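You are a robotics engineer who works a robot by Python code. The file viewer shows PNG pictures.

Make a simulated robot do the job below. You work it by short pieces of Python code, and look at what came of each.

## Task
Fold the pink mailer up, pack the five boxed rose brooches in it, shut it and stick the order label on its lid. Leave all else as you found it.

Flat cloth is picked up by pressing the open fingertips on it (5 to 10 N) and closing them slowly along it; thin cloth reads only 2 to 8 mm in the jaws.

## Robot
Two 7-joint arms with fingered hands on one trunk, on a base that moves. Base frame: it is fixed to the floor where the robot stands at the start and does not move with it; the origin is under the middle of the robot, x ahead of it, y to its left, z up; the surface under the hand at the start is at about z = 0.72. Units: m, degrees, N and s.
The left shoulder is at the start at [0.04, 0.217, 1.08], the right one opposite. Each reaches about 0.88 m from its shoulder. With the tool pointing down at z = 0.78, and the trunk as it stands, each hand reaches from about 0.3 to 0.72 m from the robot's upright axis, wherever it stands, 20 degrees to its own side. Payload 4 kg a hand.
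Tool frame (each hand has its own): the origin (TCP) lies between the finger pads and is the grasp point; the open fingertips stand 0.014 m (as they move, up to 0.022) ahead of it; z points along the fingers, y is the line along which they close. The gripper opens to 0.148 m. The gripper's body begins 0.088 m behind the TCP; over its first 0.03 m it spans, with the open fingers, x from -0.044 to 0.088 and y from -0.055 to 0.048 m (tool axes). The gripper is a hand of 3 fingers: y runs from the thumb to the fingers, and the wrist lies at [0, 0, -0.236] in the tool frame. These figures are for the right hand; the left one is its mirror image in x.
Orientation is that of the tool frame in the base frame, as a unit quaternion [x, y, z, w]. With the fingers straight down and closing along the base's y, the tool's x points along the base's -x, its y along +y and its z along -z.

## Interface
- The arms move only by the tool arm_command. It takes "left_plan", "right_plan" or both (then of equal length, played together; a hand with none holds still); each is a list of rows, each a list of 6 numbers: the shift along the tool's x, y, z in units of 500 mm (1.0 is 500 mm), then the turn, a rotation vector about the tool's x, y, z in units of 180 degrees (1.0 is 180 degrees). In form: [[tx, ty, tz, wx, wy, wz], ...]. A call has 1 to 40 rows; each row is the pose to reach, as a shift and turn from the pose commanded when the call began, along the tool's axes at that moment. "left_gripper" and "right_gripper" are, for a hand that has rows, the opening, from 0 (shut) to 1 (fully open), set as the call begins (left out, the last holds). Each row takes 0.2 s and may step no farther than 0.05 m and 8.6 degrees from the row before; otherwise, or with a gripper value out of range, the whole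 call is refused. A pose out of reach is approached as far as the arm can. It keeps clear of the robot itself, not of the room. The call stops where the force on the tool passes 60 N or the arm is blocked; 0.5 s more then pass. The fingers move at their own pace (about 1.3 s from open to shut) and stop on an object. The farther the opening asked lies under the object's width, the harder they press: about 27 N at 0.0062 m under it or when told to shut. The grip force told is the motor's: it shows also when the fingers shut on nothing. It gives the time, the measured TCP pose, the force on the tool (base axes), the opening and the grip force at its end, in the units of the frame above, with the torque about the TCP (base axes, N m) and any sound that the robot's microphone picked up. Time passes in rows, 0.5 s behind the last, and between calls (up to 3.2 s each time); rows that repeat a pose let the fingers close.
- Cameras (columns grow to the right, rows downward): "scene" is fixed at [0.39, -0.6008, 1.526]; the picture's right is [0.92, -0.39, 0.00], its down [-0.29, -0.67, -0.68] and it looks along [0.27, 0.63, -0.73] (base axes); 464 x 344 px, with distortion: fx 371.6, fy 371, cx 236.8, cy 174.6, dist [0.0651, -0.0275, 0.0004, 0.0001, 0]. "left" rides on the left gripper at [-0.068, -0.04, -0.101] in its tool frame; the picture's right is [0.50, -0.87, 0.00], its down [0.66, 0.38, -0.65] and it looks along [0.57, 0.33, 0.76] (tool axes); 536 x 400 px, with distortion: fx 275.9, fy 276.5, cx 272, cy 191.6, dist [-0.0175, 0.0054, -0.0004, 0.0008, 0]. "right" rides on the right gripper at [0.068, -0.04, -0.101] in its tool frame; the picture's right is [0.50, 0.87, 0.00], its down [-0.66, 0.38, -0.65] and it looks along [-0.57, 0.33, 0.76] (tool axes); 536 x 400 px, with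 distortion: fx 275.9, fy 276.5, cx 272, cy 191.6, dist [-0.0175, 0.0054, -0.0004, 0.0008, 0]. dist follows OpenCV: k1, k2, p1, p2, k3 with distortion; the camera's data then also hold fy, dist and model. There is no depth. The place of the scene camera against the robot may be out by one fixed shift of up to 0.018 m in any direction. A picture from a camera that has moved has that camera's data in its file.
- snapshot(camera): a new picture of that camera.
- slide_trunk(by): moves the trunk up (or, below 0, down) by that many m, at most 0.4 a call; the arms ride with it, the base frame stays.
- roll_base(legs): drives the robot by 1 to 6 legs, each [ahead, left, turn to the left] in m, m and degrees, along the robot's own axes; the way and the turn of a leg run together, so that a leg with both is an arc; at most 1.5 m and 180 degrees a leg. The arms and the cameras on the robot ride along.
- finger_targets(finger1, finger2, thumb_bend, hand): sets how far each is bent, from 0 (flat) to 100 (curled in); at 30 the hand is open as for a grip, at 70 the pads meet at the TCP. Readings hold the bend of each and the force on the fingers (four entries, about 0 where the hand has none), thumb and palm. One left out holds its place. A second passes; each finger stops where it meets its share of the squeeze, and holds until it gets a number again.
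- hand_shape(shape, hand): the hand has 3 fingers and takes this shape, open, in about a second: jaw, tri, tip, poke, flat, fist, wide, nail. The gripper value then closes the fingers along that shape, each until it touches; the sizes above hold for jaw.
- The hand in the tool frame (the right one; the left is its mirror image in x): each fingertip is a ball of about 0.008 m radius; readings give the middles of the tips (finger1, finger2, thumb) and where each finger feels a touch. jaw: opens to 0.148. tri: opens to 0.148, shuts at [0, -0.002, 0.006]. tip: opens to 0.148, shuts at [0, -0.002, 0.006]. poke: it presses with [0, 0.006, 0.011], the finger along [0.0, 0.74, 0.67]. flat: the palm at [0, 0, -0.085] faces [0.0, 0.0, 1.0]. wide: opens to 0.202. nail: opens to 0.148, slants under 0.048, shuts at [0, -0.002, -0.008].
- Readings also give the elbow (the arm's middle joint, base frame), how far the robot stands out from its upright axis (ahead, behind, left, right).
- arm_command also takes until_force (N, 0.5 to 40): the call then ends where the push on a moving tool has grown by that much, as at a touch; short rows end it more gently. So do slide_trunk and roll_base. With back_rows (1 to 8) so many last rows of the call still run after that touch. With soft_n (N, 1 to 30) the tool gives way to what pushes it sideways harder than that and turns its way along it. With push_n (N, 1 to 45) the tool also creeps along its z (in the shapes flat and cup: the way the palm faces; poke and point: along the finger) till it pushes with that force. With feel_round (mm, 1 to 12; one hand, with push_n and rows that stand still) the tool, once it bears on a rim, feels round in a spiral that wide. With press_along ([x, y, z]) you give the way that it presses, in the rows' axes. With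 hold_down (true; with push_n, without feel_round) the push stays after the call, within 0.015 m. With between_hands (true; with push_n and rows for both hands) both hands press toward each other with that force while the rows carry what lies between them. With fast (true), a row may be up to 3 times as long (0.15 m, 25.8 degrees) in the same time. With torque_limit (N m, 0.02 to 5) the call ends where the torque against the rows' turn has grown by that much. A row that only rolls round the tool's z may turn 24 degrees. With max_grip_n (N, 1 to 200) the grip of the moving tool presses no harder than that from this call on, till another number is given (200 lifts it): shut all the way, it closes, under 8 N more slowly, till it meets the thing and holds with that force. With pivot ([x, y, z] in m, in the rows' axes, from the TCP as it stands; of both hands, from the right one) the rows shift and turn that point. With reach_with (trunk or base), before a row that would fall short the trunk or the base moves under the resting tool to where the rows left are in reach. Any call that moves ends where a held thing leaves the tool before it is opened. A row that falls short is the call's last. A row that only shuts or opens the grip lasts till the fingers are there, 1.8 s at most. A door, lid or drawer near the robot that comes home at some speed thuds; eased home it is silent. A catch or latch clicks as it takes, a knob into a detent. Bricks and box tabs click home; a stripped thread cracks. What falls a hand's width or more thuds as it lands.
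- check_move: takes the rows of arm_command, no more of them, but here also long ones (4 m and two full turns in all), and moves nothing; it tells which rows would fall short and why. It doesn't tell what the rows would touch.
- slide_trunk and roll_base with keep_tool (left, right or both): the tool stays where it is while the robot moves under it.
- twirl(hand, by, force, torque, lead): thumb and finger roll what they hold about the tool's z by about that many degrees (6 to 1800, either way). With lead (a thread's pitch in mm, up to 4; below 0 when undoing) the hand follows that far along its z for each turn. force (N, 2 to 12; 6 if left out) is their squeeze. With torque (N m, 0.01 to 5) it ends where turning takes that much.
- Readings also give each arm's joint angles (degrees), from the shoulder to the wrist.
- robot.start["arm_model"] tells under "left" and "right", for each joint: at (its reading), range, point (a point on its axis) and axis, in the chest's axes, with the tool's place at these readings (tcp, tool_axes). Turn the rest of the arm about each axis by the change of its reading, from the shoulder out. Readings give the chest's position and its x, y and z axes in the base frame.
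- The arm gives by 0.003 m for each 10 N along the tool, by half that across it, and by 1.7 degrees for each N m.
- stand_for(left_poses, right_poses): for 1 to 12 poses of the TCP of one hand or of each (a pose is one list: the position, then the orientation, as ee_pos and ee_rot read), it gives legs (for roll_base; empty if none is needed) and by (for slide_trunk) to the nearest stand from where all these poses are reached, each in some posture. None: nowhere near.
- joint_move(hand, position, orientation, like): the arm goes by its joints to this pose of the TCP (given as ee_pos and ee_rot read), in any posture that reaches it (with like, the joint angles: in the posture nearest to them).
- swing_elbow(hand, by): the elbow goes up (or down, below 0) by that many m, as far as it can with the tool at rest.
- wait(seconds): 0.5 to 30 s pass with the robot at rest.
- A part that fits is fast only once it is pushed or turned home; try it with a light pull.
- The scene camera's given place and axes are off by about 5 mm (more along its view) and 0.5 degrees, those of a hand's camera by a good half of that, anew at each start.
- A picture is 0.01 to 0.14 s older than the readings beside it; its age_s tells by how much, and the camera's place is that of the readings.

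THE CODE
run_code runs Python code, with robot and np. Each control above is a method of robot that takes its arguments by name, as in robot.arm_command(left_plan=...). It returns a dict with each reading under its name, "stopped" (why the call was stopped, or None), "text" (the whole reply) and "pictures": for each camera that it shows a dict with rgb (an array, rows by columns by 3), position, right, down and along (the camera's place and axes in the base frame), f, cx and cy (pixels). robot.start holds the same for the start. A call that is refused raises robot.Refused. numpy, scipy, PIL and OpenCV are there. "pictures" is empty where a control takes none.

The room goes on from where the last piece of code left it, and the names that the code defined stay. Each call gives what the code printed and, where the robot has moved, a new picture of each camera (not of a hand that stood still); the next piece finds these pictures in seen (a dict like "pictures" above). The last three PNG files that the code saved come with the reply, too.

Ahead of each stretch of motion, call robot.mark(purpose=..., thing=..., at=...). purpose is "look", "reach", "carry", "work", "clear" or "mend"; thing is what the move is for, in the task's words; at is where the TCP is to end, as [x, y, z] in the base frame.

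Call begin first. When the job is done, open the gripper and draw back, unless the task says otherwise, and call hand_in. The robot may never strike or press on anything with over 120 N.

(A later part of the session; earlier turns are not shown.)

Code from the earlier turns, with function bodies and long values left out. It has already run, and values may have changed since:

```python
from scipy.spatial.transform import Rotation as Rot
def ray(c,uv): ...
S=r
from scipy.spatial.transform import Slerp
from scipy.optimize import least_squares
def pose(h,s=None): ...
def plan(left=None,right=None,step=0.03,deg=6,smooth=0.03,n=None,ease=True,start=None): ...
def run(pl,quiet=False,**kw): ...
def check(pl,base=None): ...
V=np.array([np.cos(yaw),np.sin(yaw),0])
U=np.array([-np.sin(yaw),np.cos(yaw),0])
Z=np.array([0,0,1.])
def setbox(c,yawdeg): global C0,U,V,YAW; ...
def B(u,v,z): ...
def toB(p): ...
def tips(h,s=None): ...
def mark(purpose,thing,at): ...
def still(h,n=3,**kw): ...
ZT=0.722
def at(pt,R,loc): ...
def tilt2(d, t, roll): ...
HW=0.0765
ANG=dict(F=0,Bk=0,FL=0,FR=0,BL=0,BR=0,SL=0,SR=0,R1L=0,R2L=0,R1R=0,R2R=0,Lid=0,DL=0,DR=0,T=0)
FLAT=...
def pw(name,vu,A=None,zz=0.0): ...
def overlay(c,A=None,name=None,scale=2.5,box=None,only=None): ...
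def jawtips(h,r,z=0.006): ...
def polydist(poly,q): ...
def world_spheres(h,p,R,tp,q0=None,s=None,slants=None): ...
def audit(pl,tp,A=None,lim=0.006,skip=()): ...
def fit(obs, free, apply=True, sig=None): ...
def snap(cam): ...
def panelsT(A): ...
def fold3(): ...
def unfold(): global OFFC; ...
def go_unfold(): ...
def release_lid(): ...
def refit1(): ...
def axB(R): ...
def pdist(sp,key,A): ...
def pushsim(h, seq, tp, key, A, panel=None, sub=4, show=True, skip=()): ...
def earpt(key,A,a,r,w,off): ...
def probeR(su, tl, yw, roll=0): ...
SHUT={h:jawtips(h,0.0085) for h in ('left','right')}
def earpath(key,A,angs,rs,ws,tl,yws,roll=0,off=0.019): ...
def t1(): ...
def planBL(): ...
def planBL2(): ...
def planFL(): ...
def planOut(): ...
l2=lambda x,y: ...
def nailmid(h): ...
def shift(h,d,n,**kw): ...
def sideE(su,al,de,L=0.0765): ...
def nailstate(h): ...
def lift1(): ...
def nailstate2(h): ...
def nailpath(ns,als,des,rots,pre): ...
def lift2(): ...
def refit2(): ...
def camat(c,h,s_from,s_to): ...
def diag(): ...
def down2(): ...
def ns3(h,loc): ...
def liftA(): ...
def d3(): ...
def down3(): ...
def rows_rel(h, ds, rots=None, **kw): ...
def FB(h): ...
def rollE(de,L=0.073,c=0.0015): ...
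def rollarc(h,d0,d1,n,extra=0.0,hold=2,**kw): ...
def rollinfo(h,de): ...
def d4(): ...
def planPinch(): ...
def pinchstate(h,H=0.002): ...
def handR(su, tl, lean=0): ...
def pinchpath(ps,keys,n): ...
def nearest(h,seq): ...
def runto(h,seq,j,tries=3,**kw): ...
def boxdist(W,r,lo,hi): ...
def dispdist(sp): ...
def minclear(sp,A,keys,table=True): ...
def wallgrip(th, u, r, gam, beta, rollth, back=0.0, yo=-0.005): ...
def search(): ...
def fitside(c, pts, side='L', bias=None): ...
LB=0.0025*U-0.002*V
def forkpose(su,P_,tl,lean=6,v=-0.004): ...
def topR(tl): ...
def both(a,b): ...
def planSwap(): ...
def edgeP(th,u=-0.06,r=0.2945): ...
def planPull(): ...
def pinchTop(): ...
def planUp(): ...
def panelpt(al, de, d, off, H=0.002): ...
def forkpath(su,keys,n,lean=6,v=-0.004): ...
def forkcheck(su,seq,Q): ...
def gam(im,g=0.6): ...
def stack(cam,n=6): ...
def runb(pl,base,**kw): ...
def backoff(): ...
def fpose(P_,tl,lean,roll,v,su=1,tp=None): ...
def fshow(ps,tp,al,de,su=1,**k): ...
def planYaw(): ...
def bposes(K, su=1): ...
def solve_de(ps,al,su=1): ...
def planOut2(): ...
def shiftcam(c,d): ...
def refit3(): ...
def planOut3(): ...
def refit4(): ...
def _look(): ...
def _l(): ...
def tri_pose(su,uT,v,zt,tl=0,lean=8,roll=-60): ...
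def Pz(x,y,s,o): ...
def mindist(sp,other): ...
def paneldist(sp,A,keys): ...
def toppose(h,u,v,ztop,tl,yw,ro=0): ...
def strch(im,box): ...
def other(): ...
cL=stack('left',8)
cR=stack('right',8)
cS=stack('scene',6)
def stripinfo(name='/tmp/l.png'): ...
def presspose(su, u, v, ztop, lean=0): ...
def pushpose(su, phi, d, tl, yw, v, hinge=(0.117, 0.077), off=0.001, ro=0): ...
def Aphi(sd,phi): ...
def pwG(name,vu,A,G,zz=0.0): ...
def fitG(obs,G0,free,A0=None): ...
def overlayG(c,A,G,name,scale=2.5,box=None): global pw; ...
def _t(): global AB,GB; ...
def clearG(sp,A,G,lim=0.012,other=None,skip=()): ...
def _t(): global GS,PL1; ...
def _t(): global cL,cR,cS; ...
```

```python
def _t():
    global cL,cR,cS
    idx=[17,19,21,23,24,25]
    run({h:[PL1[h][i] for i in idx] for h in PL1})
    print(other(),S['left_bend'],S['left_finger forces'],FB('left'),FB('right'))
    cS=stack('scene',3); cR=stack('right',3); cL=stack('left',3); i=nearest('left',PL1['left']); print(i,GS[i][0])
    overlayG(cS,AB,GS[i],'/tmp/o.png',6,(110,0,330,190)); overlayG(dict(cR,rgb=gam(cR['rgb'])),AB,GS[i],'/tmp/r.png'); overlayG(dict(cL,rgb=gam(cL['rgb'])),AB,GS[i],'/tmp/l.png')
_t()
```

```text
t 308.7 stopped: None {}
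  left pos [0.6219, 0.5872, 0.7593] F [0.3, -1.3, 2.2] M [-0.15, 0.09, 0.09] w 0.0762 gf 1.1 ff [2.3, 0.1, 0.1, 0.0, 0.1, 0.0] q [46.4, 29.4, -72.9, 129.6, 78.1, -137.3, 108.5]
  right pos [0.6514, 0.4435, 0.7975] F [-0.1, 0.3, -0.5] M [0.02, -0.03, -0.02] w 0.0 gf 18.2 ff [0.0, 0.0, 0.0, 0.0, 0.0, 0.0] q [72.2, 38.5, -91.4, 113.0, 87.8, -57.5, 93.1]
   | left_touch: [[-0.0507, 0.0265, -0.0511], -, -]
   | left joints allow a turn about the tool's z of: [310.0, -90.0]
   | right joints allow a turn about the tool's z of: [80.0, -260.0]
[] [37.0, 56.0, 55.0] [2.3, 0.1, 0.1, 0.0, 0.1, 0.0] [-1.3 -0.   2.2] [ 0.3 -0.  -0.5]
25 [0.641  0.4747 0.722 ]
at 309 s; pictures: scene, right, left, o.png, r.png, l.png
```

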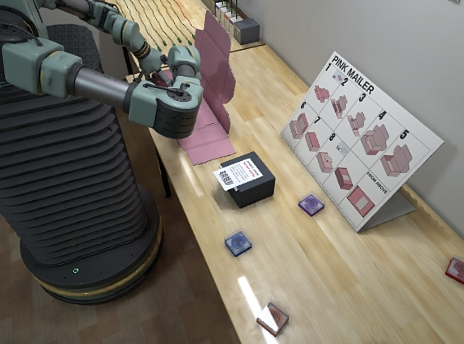

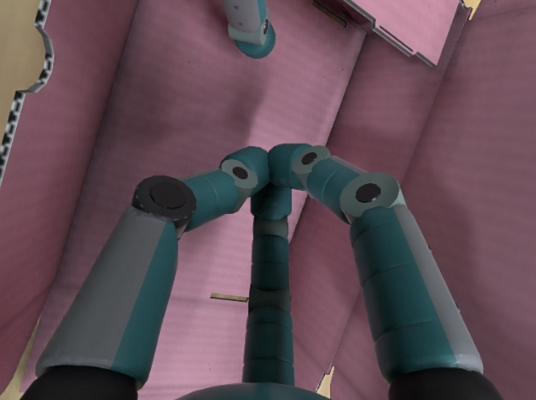

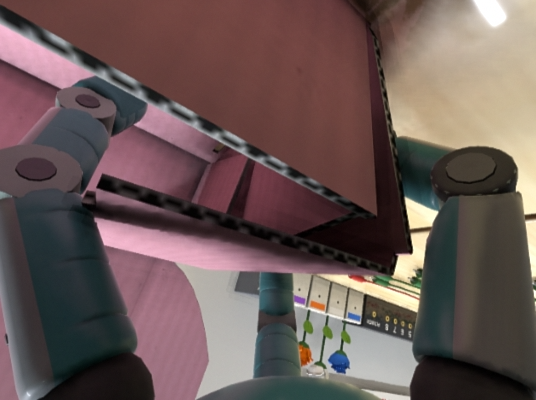

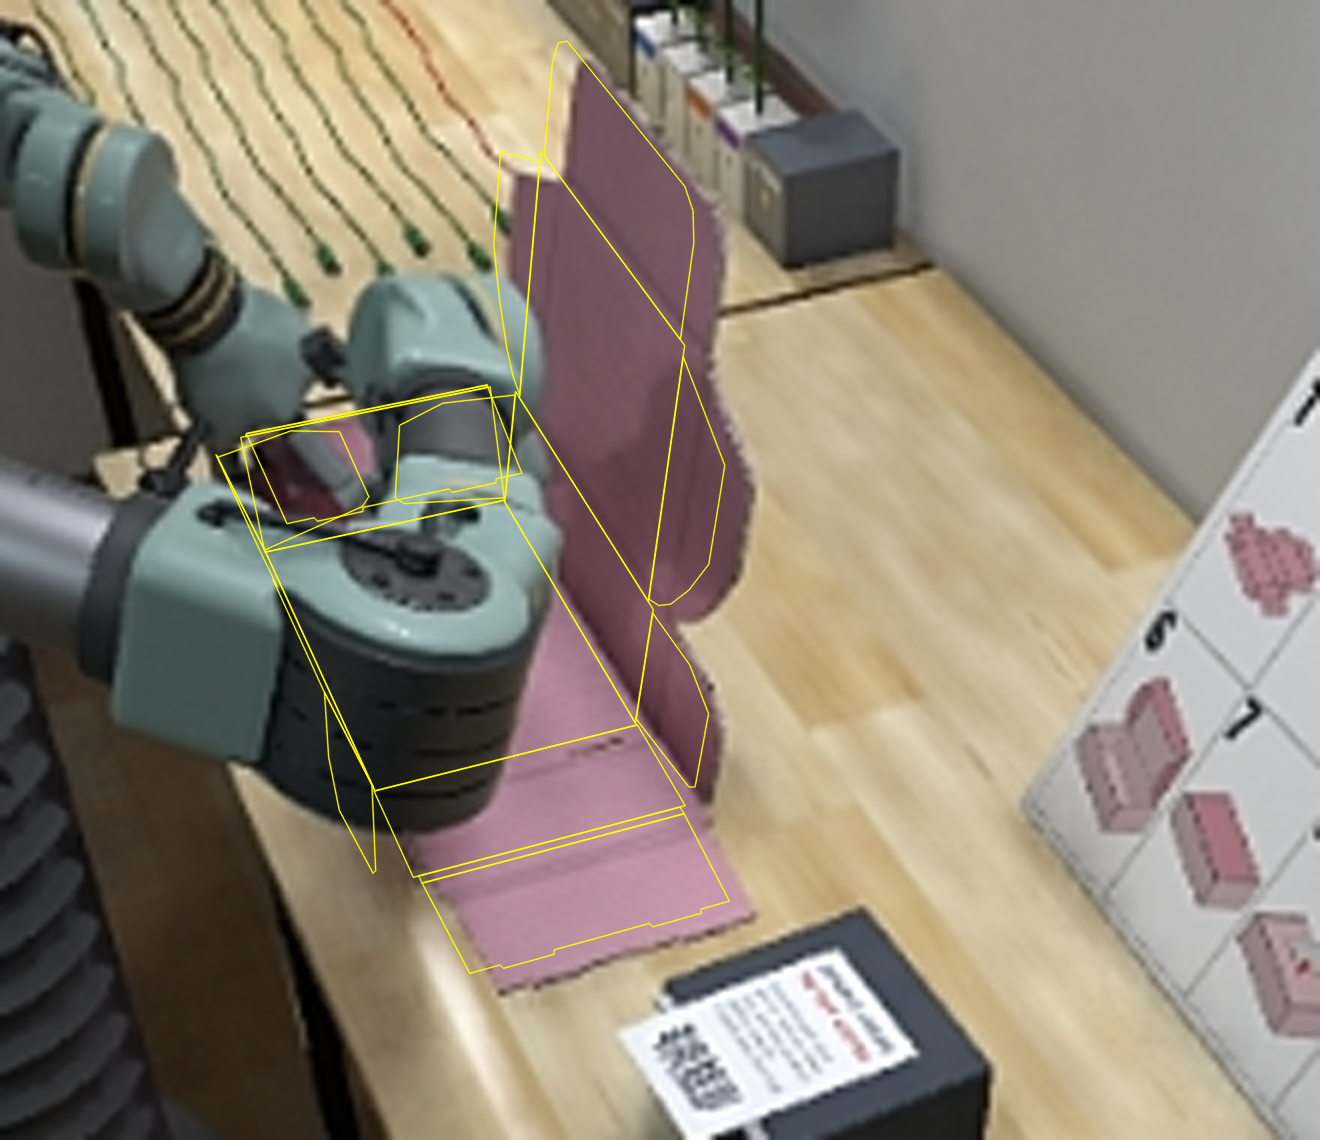

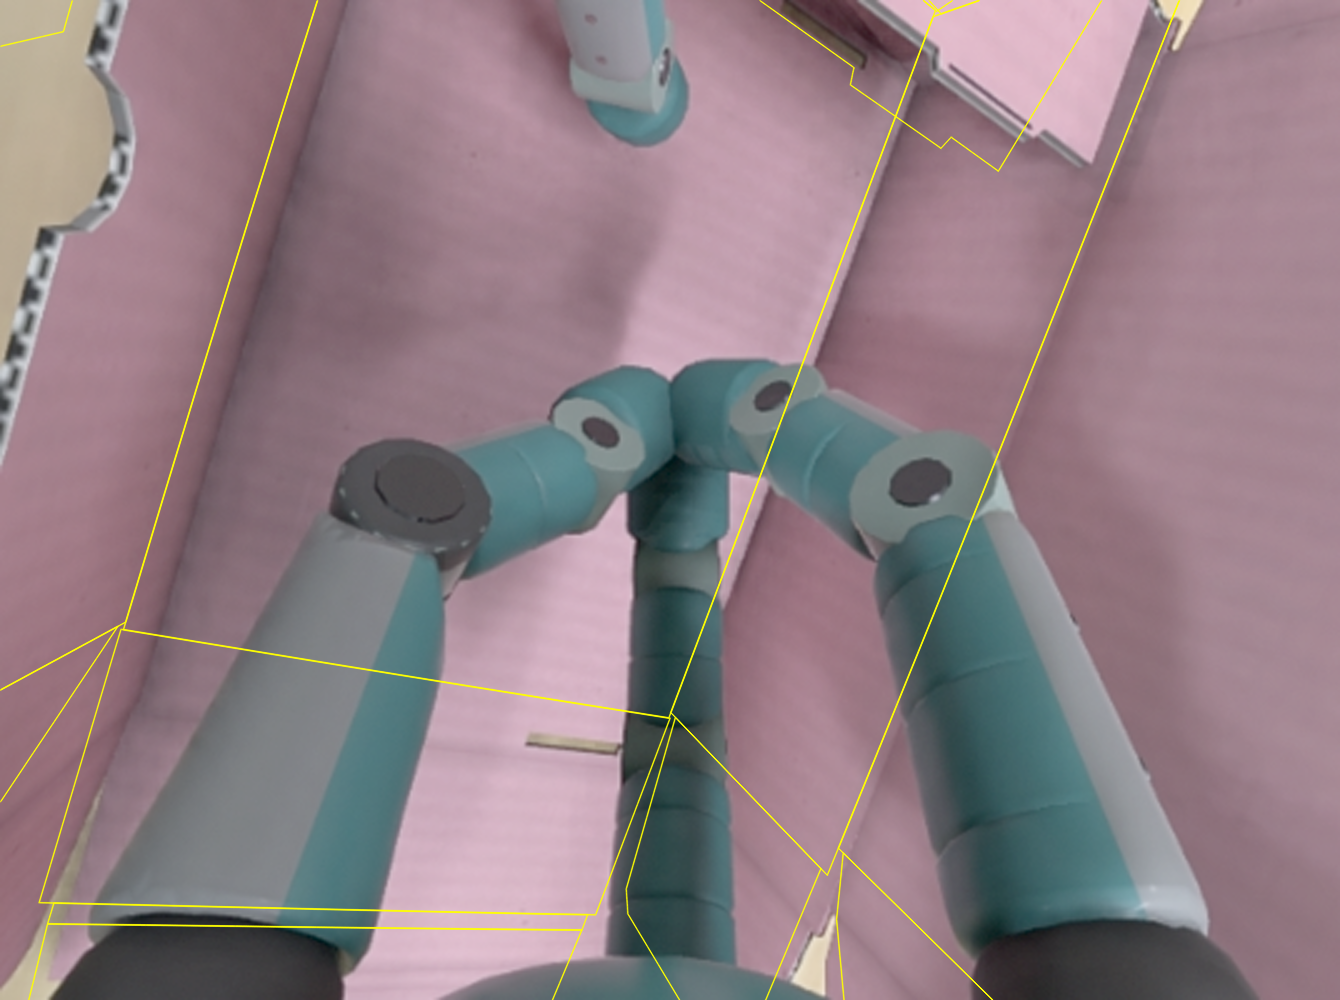

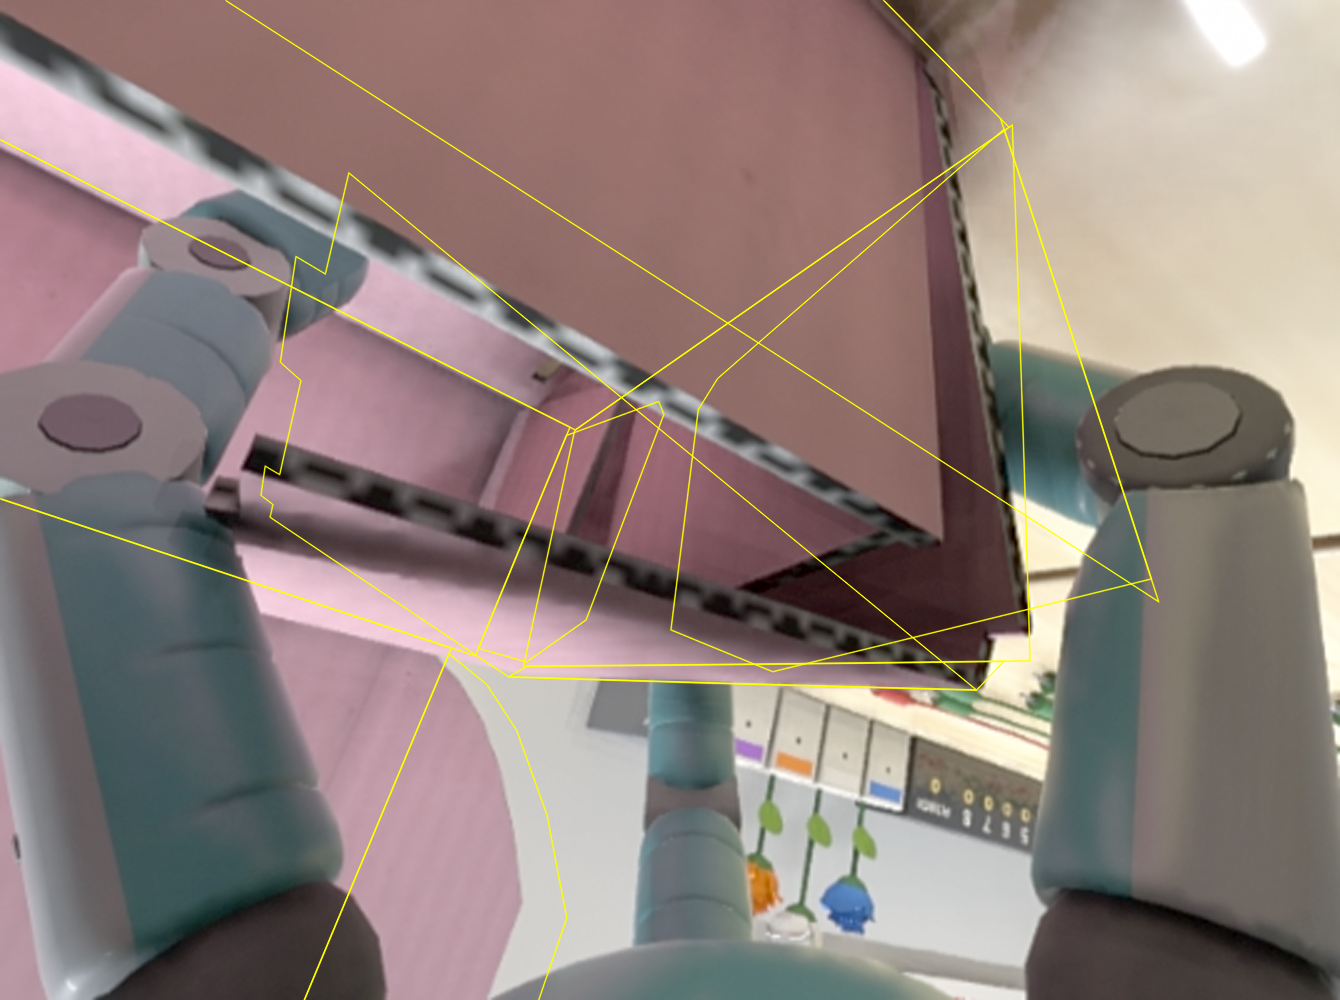

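```python
def _t():
    global GB,AB
    a=lambda x,y:Pz(x,y,2.5,(0,0)); s=lambda x,y:Pz(x,y,6,(110,0))
    obs=[(cR,a(1088,165),'R2L',(0.071,0.275)),(cR,a(935,50),'R2L',(0.026,0.275),-0.0009),(cR,a(1178,48),'Lid',(0.1523,0.111)),(cR,a(915,82),'base',(0.0765,0.1185)),
         (cR,a(725,600),'base',[(0.0765,0.1),(0.0765,-0.1)]),(cR,a(345,0),'base',[(-0.0765,0.1),(-0.0765,-0.1)]),(cR,a(150,690),'base',[(-0.0765,0.1),(-0.0765,-0.1)]),
         (cR,a(103,68),'F',(-0.152,0.014),0,0.5),(cR,a(60,232),'F',(-0.152,-0.014),0,0.5),(cR,a(575,744),'base',(0.0405,-0.116)),(cR,a(833,915),'Bk',(0.1523,-0.115)),
         (cL,a(940,545),'F',(-0.152,0.1185),-0.0018,0.3),(cL,a(920,58),'F',(-0.0765,0.1185),-0.0018,0.5),(cL,a(1028,632),'SL',(-0.077,0.1955),-0.0018,0.3),(cL,a(985,680),'R2L',(-0.074,0.2015),-0.0018,0.3),
         (cL,a(250,450),'R2L',(-0.071,0.275),-0.0009,0.3),(cL,a(525,412),'base',[(0.0765,0.1),(0.0765,-0.1)]),
         (cS,s(500,993),'R2R',(-0.071,-0.275),0,2),(cS,s(757,915),'R2R',(0.071,-0.275),0,2),(cS,s(753,485),'DR',(0.273,-0.176),0,2),(cS,s(562,178),'Lid',(0.302,0.108),0,2)]
    GB,AB=fitG(obs,GS[-1],['F','Bk','Lid','SL','R1L','R2L'],dict(AB,F=84,SL=80,R1L=45,R2L=50))
    overlayG(cS,AB,GB,'/tmp/o.png',6,(110,0,330,190)); overlayG(dict(cR,rgb=gam(cR['rgb'])),AB,GB,'/tmp/r.png'); overlayG(dict(cL,rgb=gam(cL['rgb'])),AB,GB,'/tmp/l.png')
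_t()
```

```text
pos [0.6469 0.4572 0.7212] yaw,pitch,roll [0.6 0.7 0.1] {'F': 79.3, 'Bk': 78.3, 'Lid': 4.2, 'SL': 67.2, 'R1L': 54.8, 'R2L': 53.9} rms 1.48
at 309 s; pictures: o.png, r.png, l.png
```

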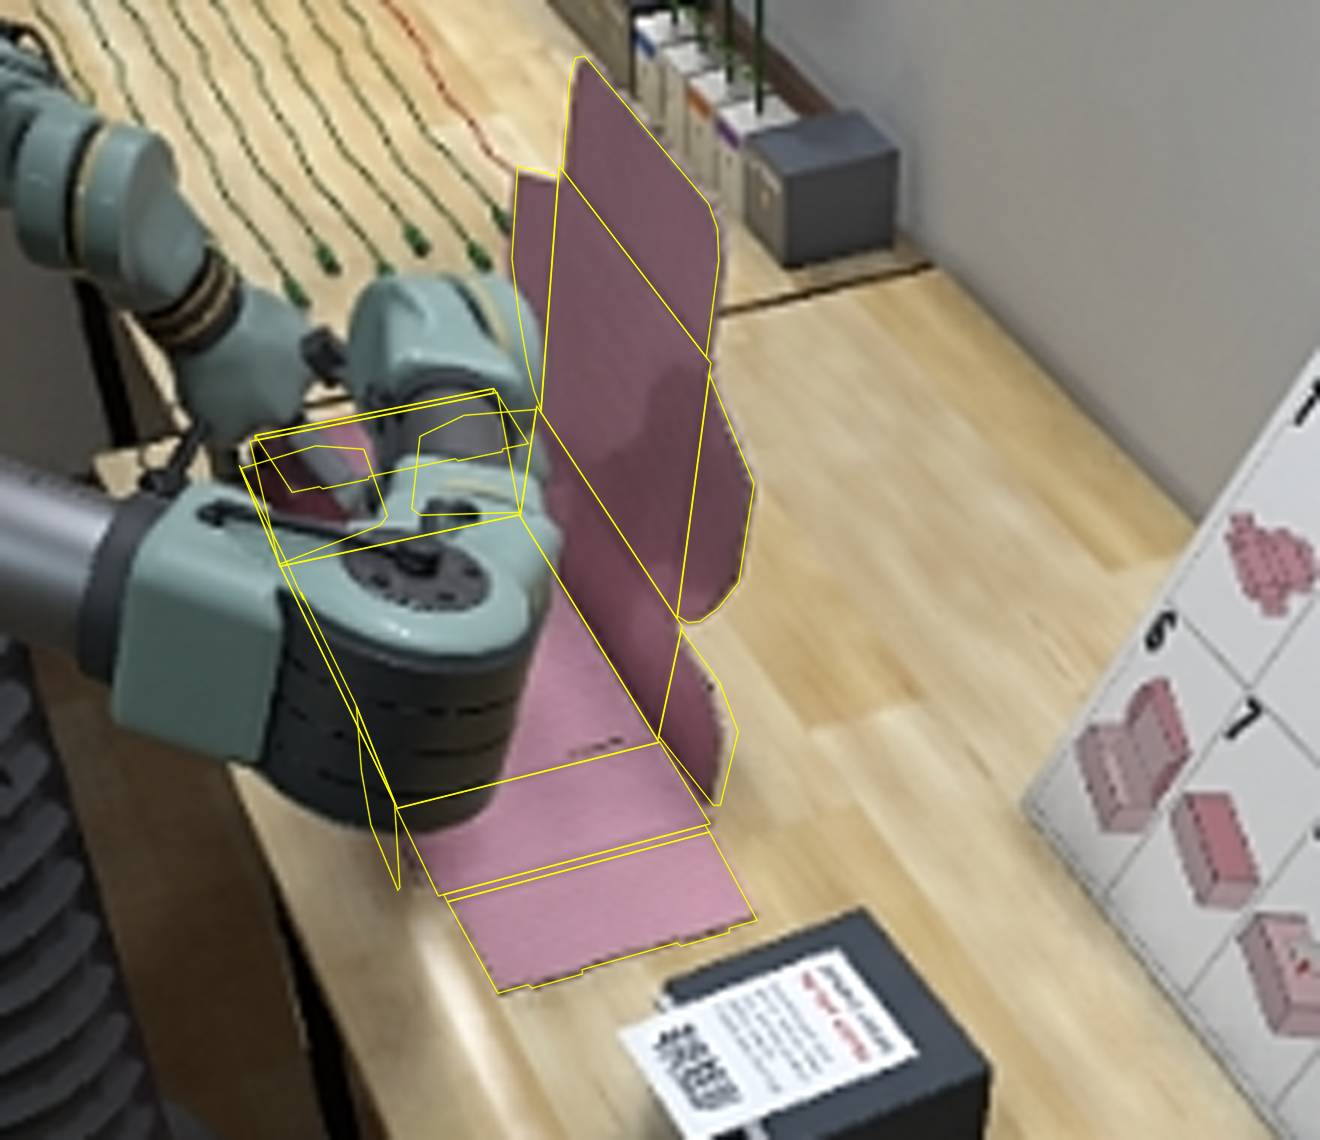

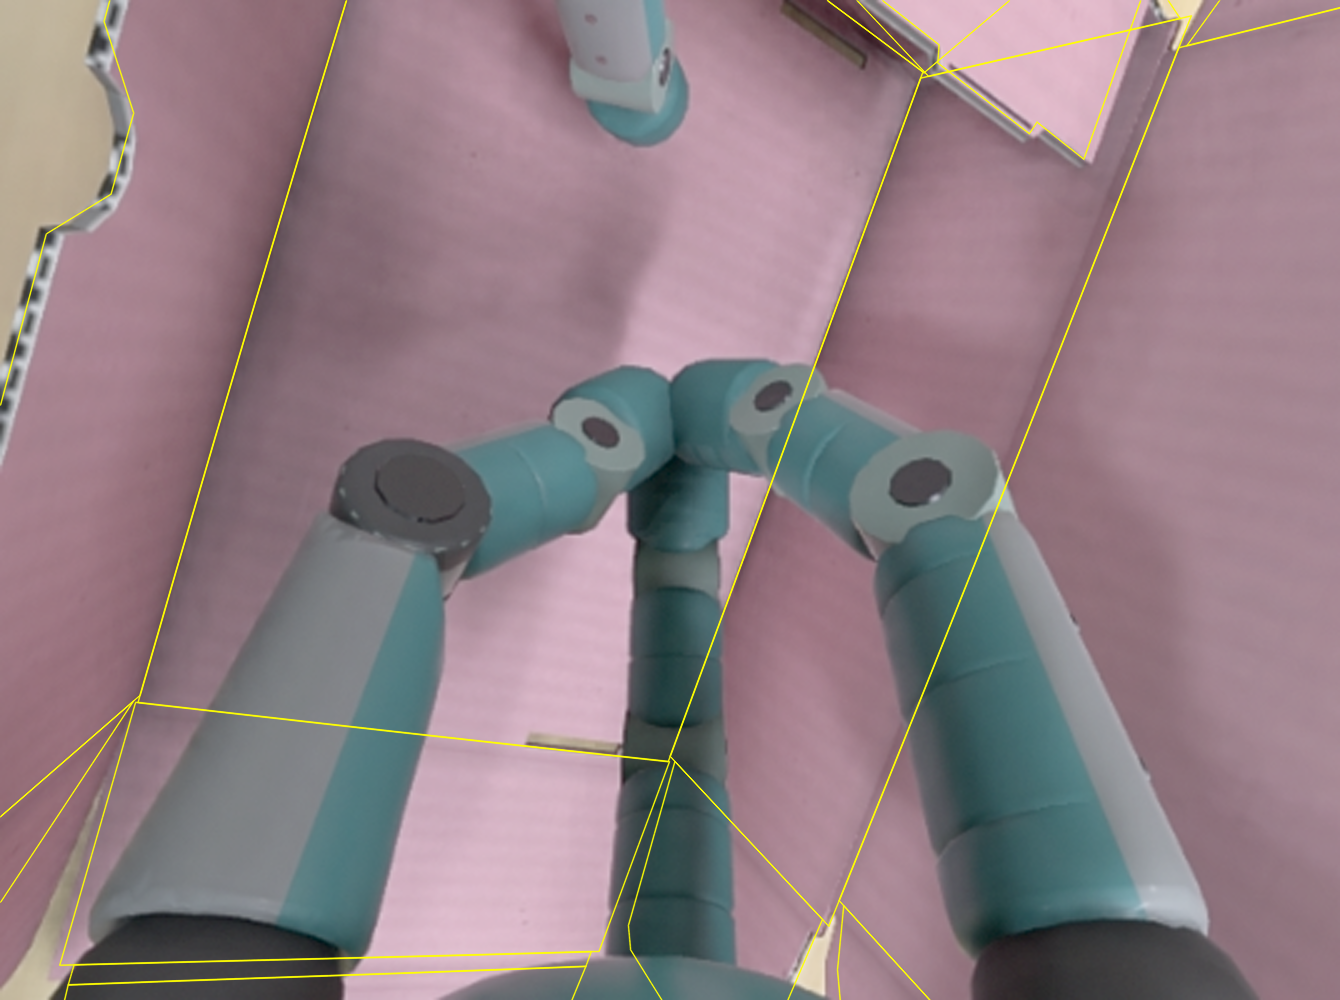

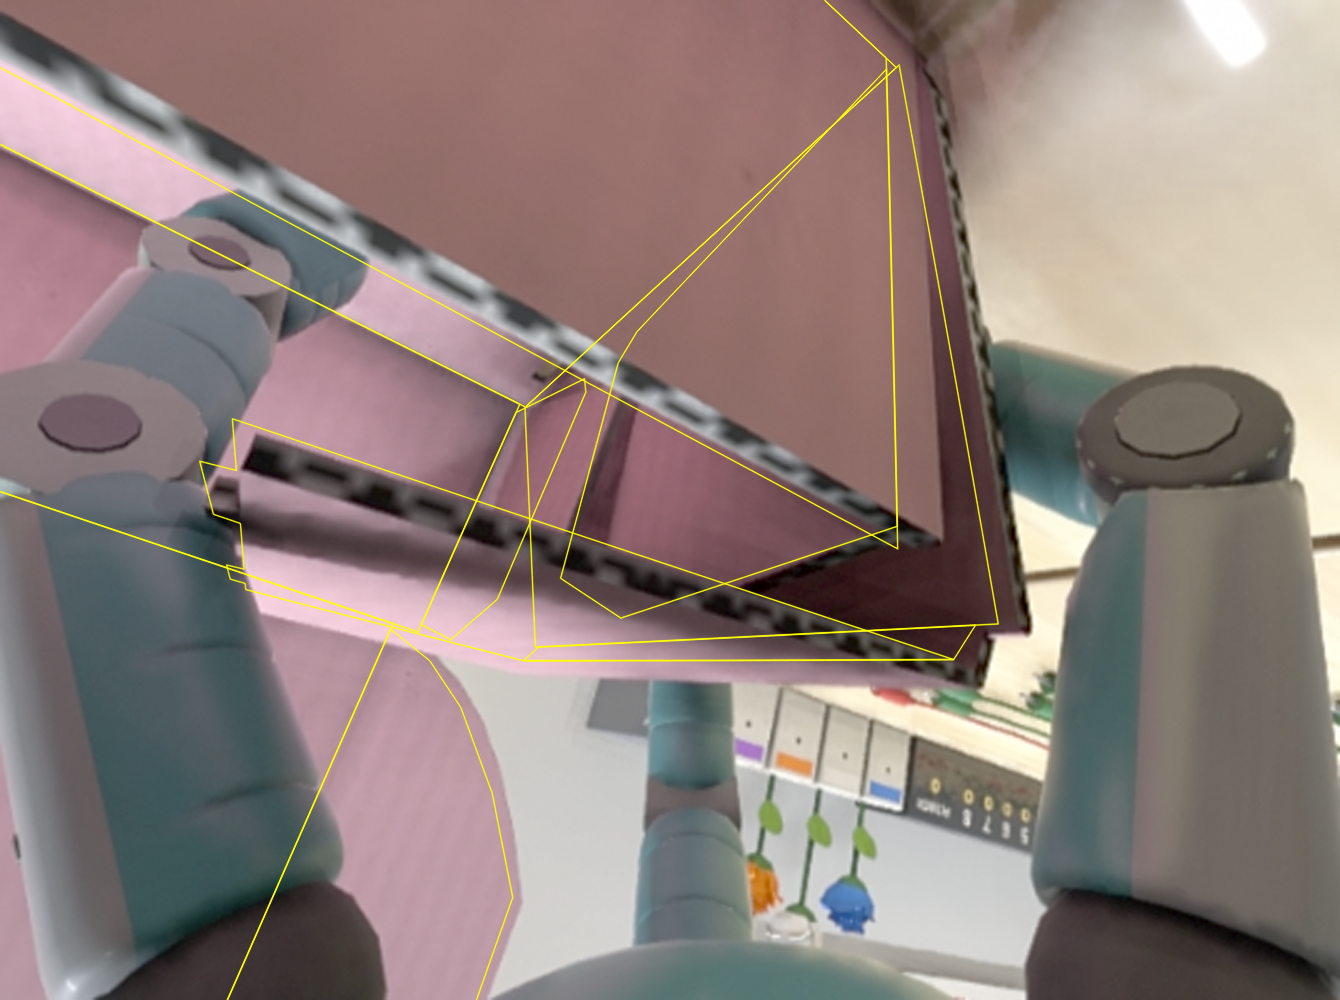

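```python
setbox(GB[0][:2],0.6); ANG.update({k:AB[k] for k in ('F','Bk','Lid','SL','R1L','R2L')}); ANG.update(FL=86,BL=84,BR=0,FR=-10)
def down_axis(h): return [float(x) for x in pose(h)[1].inv().apply([0,0,-1])]
def _t():
    R=probeR(-1,38,-14); W=R.apply(SHUT['right']); k=W[:,2].argmin()
    e=(B(-0.005,0.008,0.008+0.004)-W[k],R)
    pl=plan(right=[e],step=0.018,deg=5)
    audit(pl,{'right':SHUT['right']},ANG,0.01)
    mark('mend','floor of the pink mailer, held down',e[0]-Z*0.004)
    run(pl)
    try:
        still('right',4,push_n=15,press_along=down_axis('right'),hold_down=True)
    except robot.Refused as ex: print('refused',ex)
    print(other(),toB(tips('right')).round(4).tolist(),FB('right'))
_t()
```

```text
audit 4 rows:
  3 r: f2-tip:base=4 f2-tip:table=5 th-tip:base=6 th-tip:table=8
t 310.2 stopped: None {}
  right pos [0.6496, 0.4559, 0.7427] F [0.3, -0.1, -0.2] M [0.02, -0.01, 0.02] w 0.0 gf 17.9 ff [0.0, 0.1, 0.0, 0.0, 0.0, 0.1] q [63.4, 37.1, -90.8, 107.6, 81.3, -49.6, 85.6]
   | left_touch: [[-0.0515, 0.025, -0.0525], [0.0347, 0.0282, -0.0128], -]
   | right joints allow a turn about the tool's z of: [90.0, -360.0]
t 311.2 stopped: None {}
  right pos [0.6501, 0.4557, 0.7375] F [-3.3, -2.7, 17.5] M [0.04, 0.12, 0.01] w 0.0 gf 18.0 ff [0.1, 0.0, 0.0, 0.0, 39.5, 0.1] q [62.6, 36.9, -90.6, 106.7, 81.3, -48.5, 84.2]
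   | left_mean force: [1.75, -0.15, 1.23]
   | left_touch: [[-0.0509, 0.0253, -0.0519], [0.0348, 0.0281, -0.0113], -]
   | right_mean force: [-1.92, -1.71, 10.35]
   | right_touch: [-, -, [-0.0028, -0.0027, 0.009]]
   | right joints allow a turn about the tool's z of: [90.0, -360.0]
[] [[0.0073, 0.007, 0.0154], [0.0002, 0.0089, 0.0095], [0.0027, -0.0012, 0.0101]] [-2.7 -3.3 17.5]
at 311 s; pictures: scene, right
```

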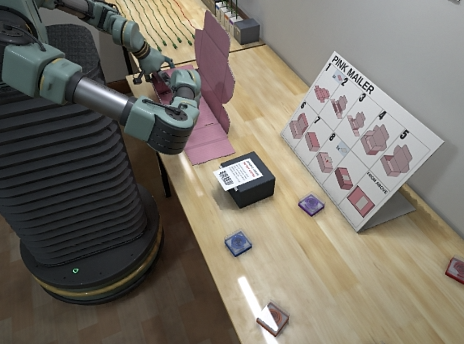

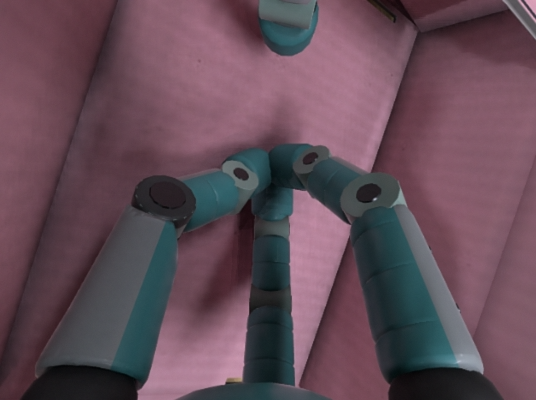

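```python
def _t():
    global cL,cR
    pL,RL=pose('left')
    e=presspose(1,0.15,-0.002,0.083+0.028,0)
    w=[(pL+Z*0.035-V*0.012,Rot.from_rotvec(U*np.radians(6))*RL),(B(0.135,-0.04,0.125),Rot.from_rotvec(U*np.radians(-8))*tilt2(-U,0,-42)),(e[0],Rot.from_rotvec(U*np.radians(-2))*tilt2(-U,0,-15))]
    pl=plan(left=w,step=0.018,deg=6,smooth=0.02)
    o=audit(pl,{'left':jawtips('left',0.08)},ANG,0.004); check(pl)
    mark('mend','left wall of the pink mailer',e[0])
    run(pl,left_gripper=1.0)
    print(other(),S['left_shape'],S['left_fingertips'],FB('left'),FB('right'))
    cL=stack('left',4); cR=stack('right',4)
    overlay(dict(cL,rgb=gam(cL['rgb'])),ANG,'/tmp/l.png',2.5); overlay(dict(cR,rgb=gam(cR['rgb'])),ANG,'/tmp/r.png',2.5)
_t()
```

```text
audit 12 rows:
  0 l: f1-mid:R2L=1 f1-prox:R2L=3 f1-tip:other f1-tip=39
  1 l: f1-mid:R2L=4
every row is in reach
left fingertips at the last pose, as now bent (base frame): [[0.592, 0.579, 0.839], [0.675, 0.618, 0.844], [0.635, 0.659, 0.841]]
t 314.6 stopped: None {}
  left pos [0.6433, 0.6261, 0.8485] F [-0.3, -0.8, 0.1] M [0.01, 0.02, 0.0] w 0.1473 gf 0.1 ff [0.0, 0.1, 0.0, 0.0, 0.0, 0.1] q [64.0, 33.5, -62.3, 114.2, 126.1, -139.9, 51.6]
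   | left joints allow a turn about the tool's z of: [240.0, -140.0]
[] nail [[-0.0714, 0.0399, 0.0058], [0.0711, 0.0409, 0.0062], [0.0003, -0.082, 0.0065]] [-0.8 -0.3  0.1] [-0.7 -2.9 15.6]
at 315 s; pictures: scene, left, l.png, r.png
```

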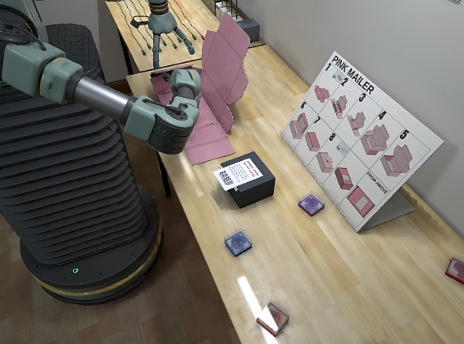

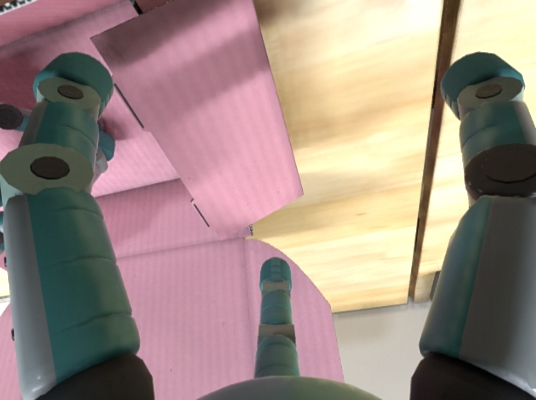

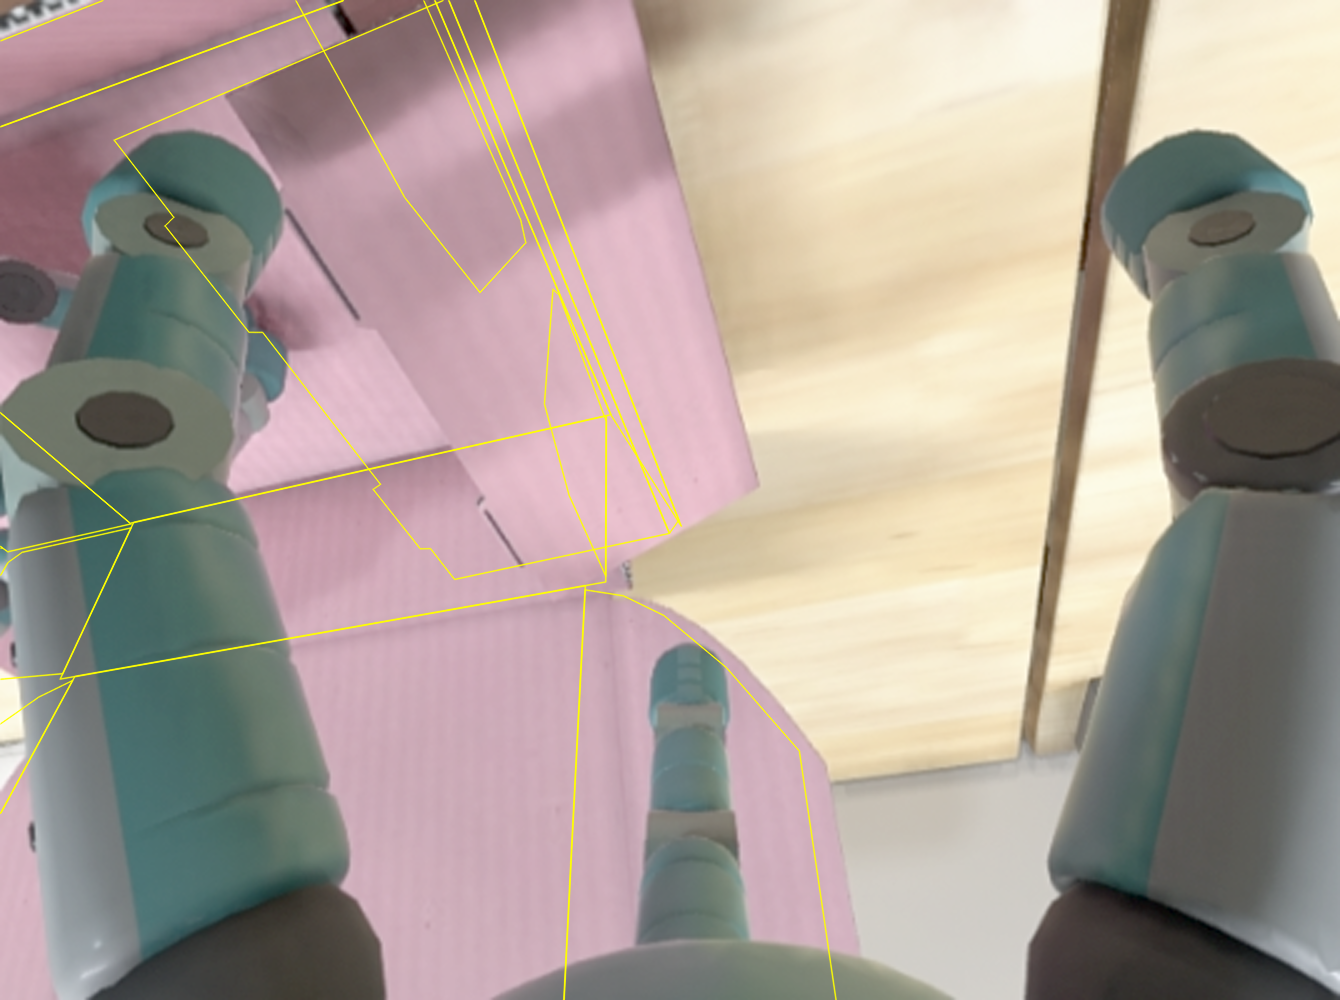

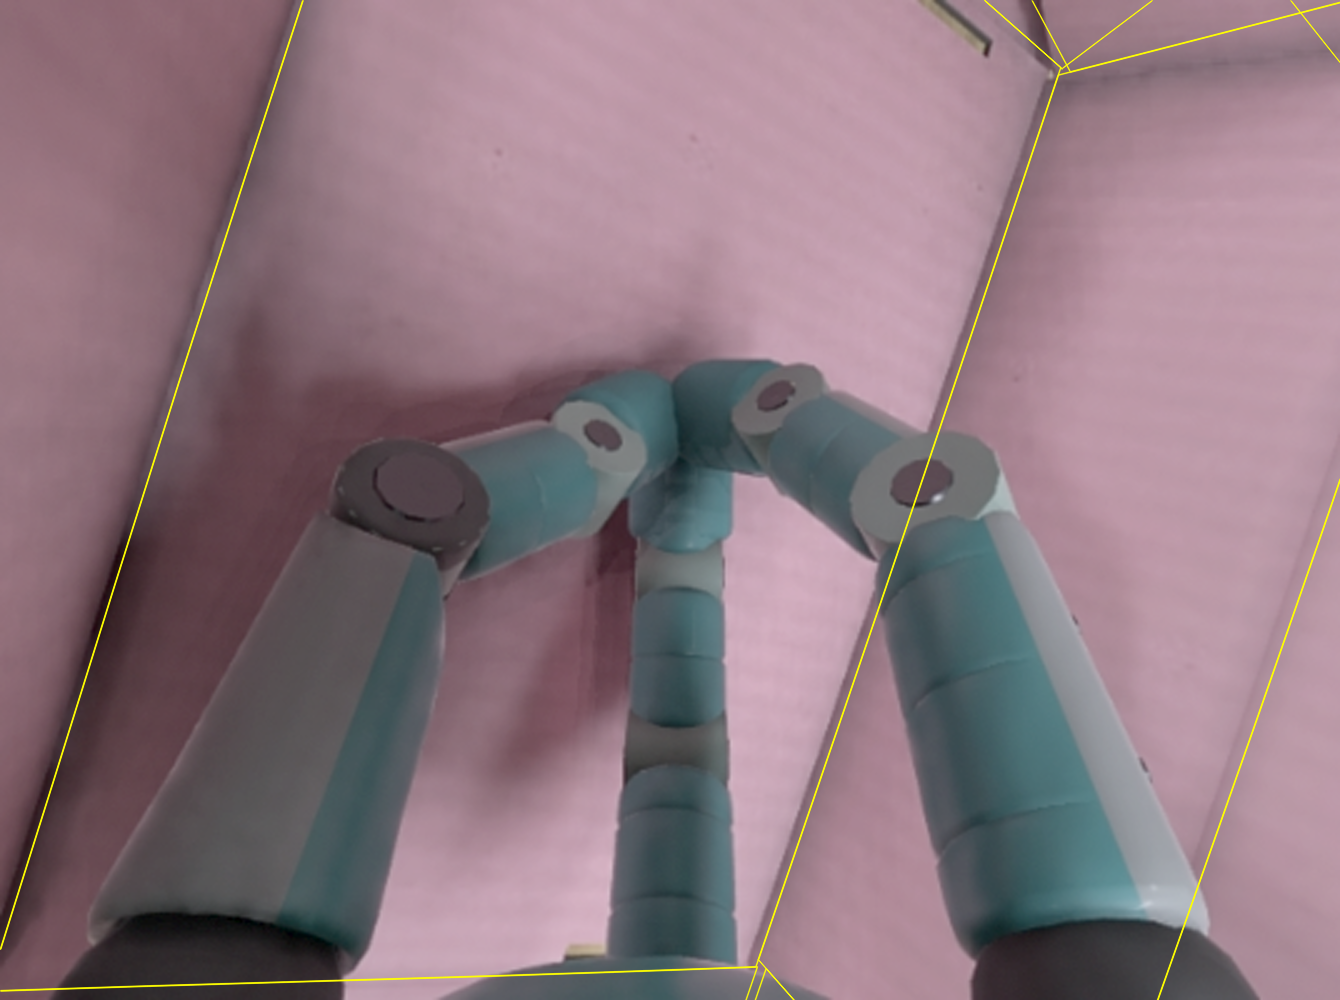

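```python
def _t():
    global cS
    cS=stack('scene',4)
    a=lambda x,y:Pz(x,y,2.5,(0,0))
    c=shiftcam(cL,-LB*0)
    obs=[(c,a(758,487),'R2L',(0.074,0.2015),-0.0018),(c,a(633,0),'R2L',[(0.074,0.2015),(-0.074,0.2015)],-0.0018),(c,a(228,97),'R2L',(-0.071,0.275),-0.0018),(c,a(543,588),'R2L',(0.071,0.275),-0.0018),
         (c,a(290,650),'Bk',[(0.1523,0.111),(0.1523,-0.111)]),(c,a(560,598),'Bk',[(0.1523,0.111),(0.1523,-0.111)]),(c,a(0,32),'F',[(-0.152,0.1185),(-0.152,0.014)]),(c,a(85,3),'F',[(-0.152,0.1185),(-0.152,0.014)]),(c,a(828,770),'DL',(0.217,0.176))]
    ANG.update(SL=50)
    fit(obs,['F','Bk','Lid','SL','R1L','R2L'])
    overlay(dict(cL,rgb=gam(cL['rgb'])),ANG,'/tmp/l.png',2.5); overlay(cS,ANG,'/tmp/o.png',6,(110,0,310,180))
    print(toB(pw('R2L',[(0.04,0.278),(0.04,0.2015)],ANG,-0.0009)).round(4),toB(pw('FL',[(-0.15,0.1185),(-0.1465,0.164)],ANG)).round(4),toB(pw('BL',[(0.15,0.1185),(0.1465,0.164)],ANG)).round(4))
_t()
```

```text
fit [0.6469 0.4572] 0.6 {'F': 78.7, 'Bk': 69.2, 'Lid': -10.1, 'SL': 47.2, 'R1L': 9.1, 'R2L': 101.0} res [-1.5  0.6  3.8  3.4  2.5  1.4 -0.5  0.2  2.1  0.4 -0.4 -7.  -2.1]
[[0.1045 0.04   0.0904]
 [0.1751 0.04   0.0609]] [[ 0.1185 -0.0909  0.0721]
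 [ 0.1217 -0.0457  0.0775]] [[0.1185 0.1027 0.0687]
 [0.1233 0.0591 0.0815]]
at 315 s; pictures: l.png, o.png
```

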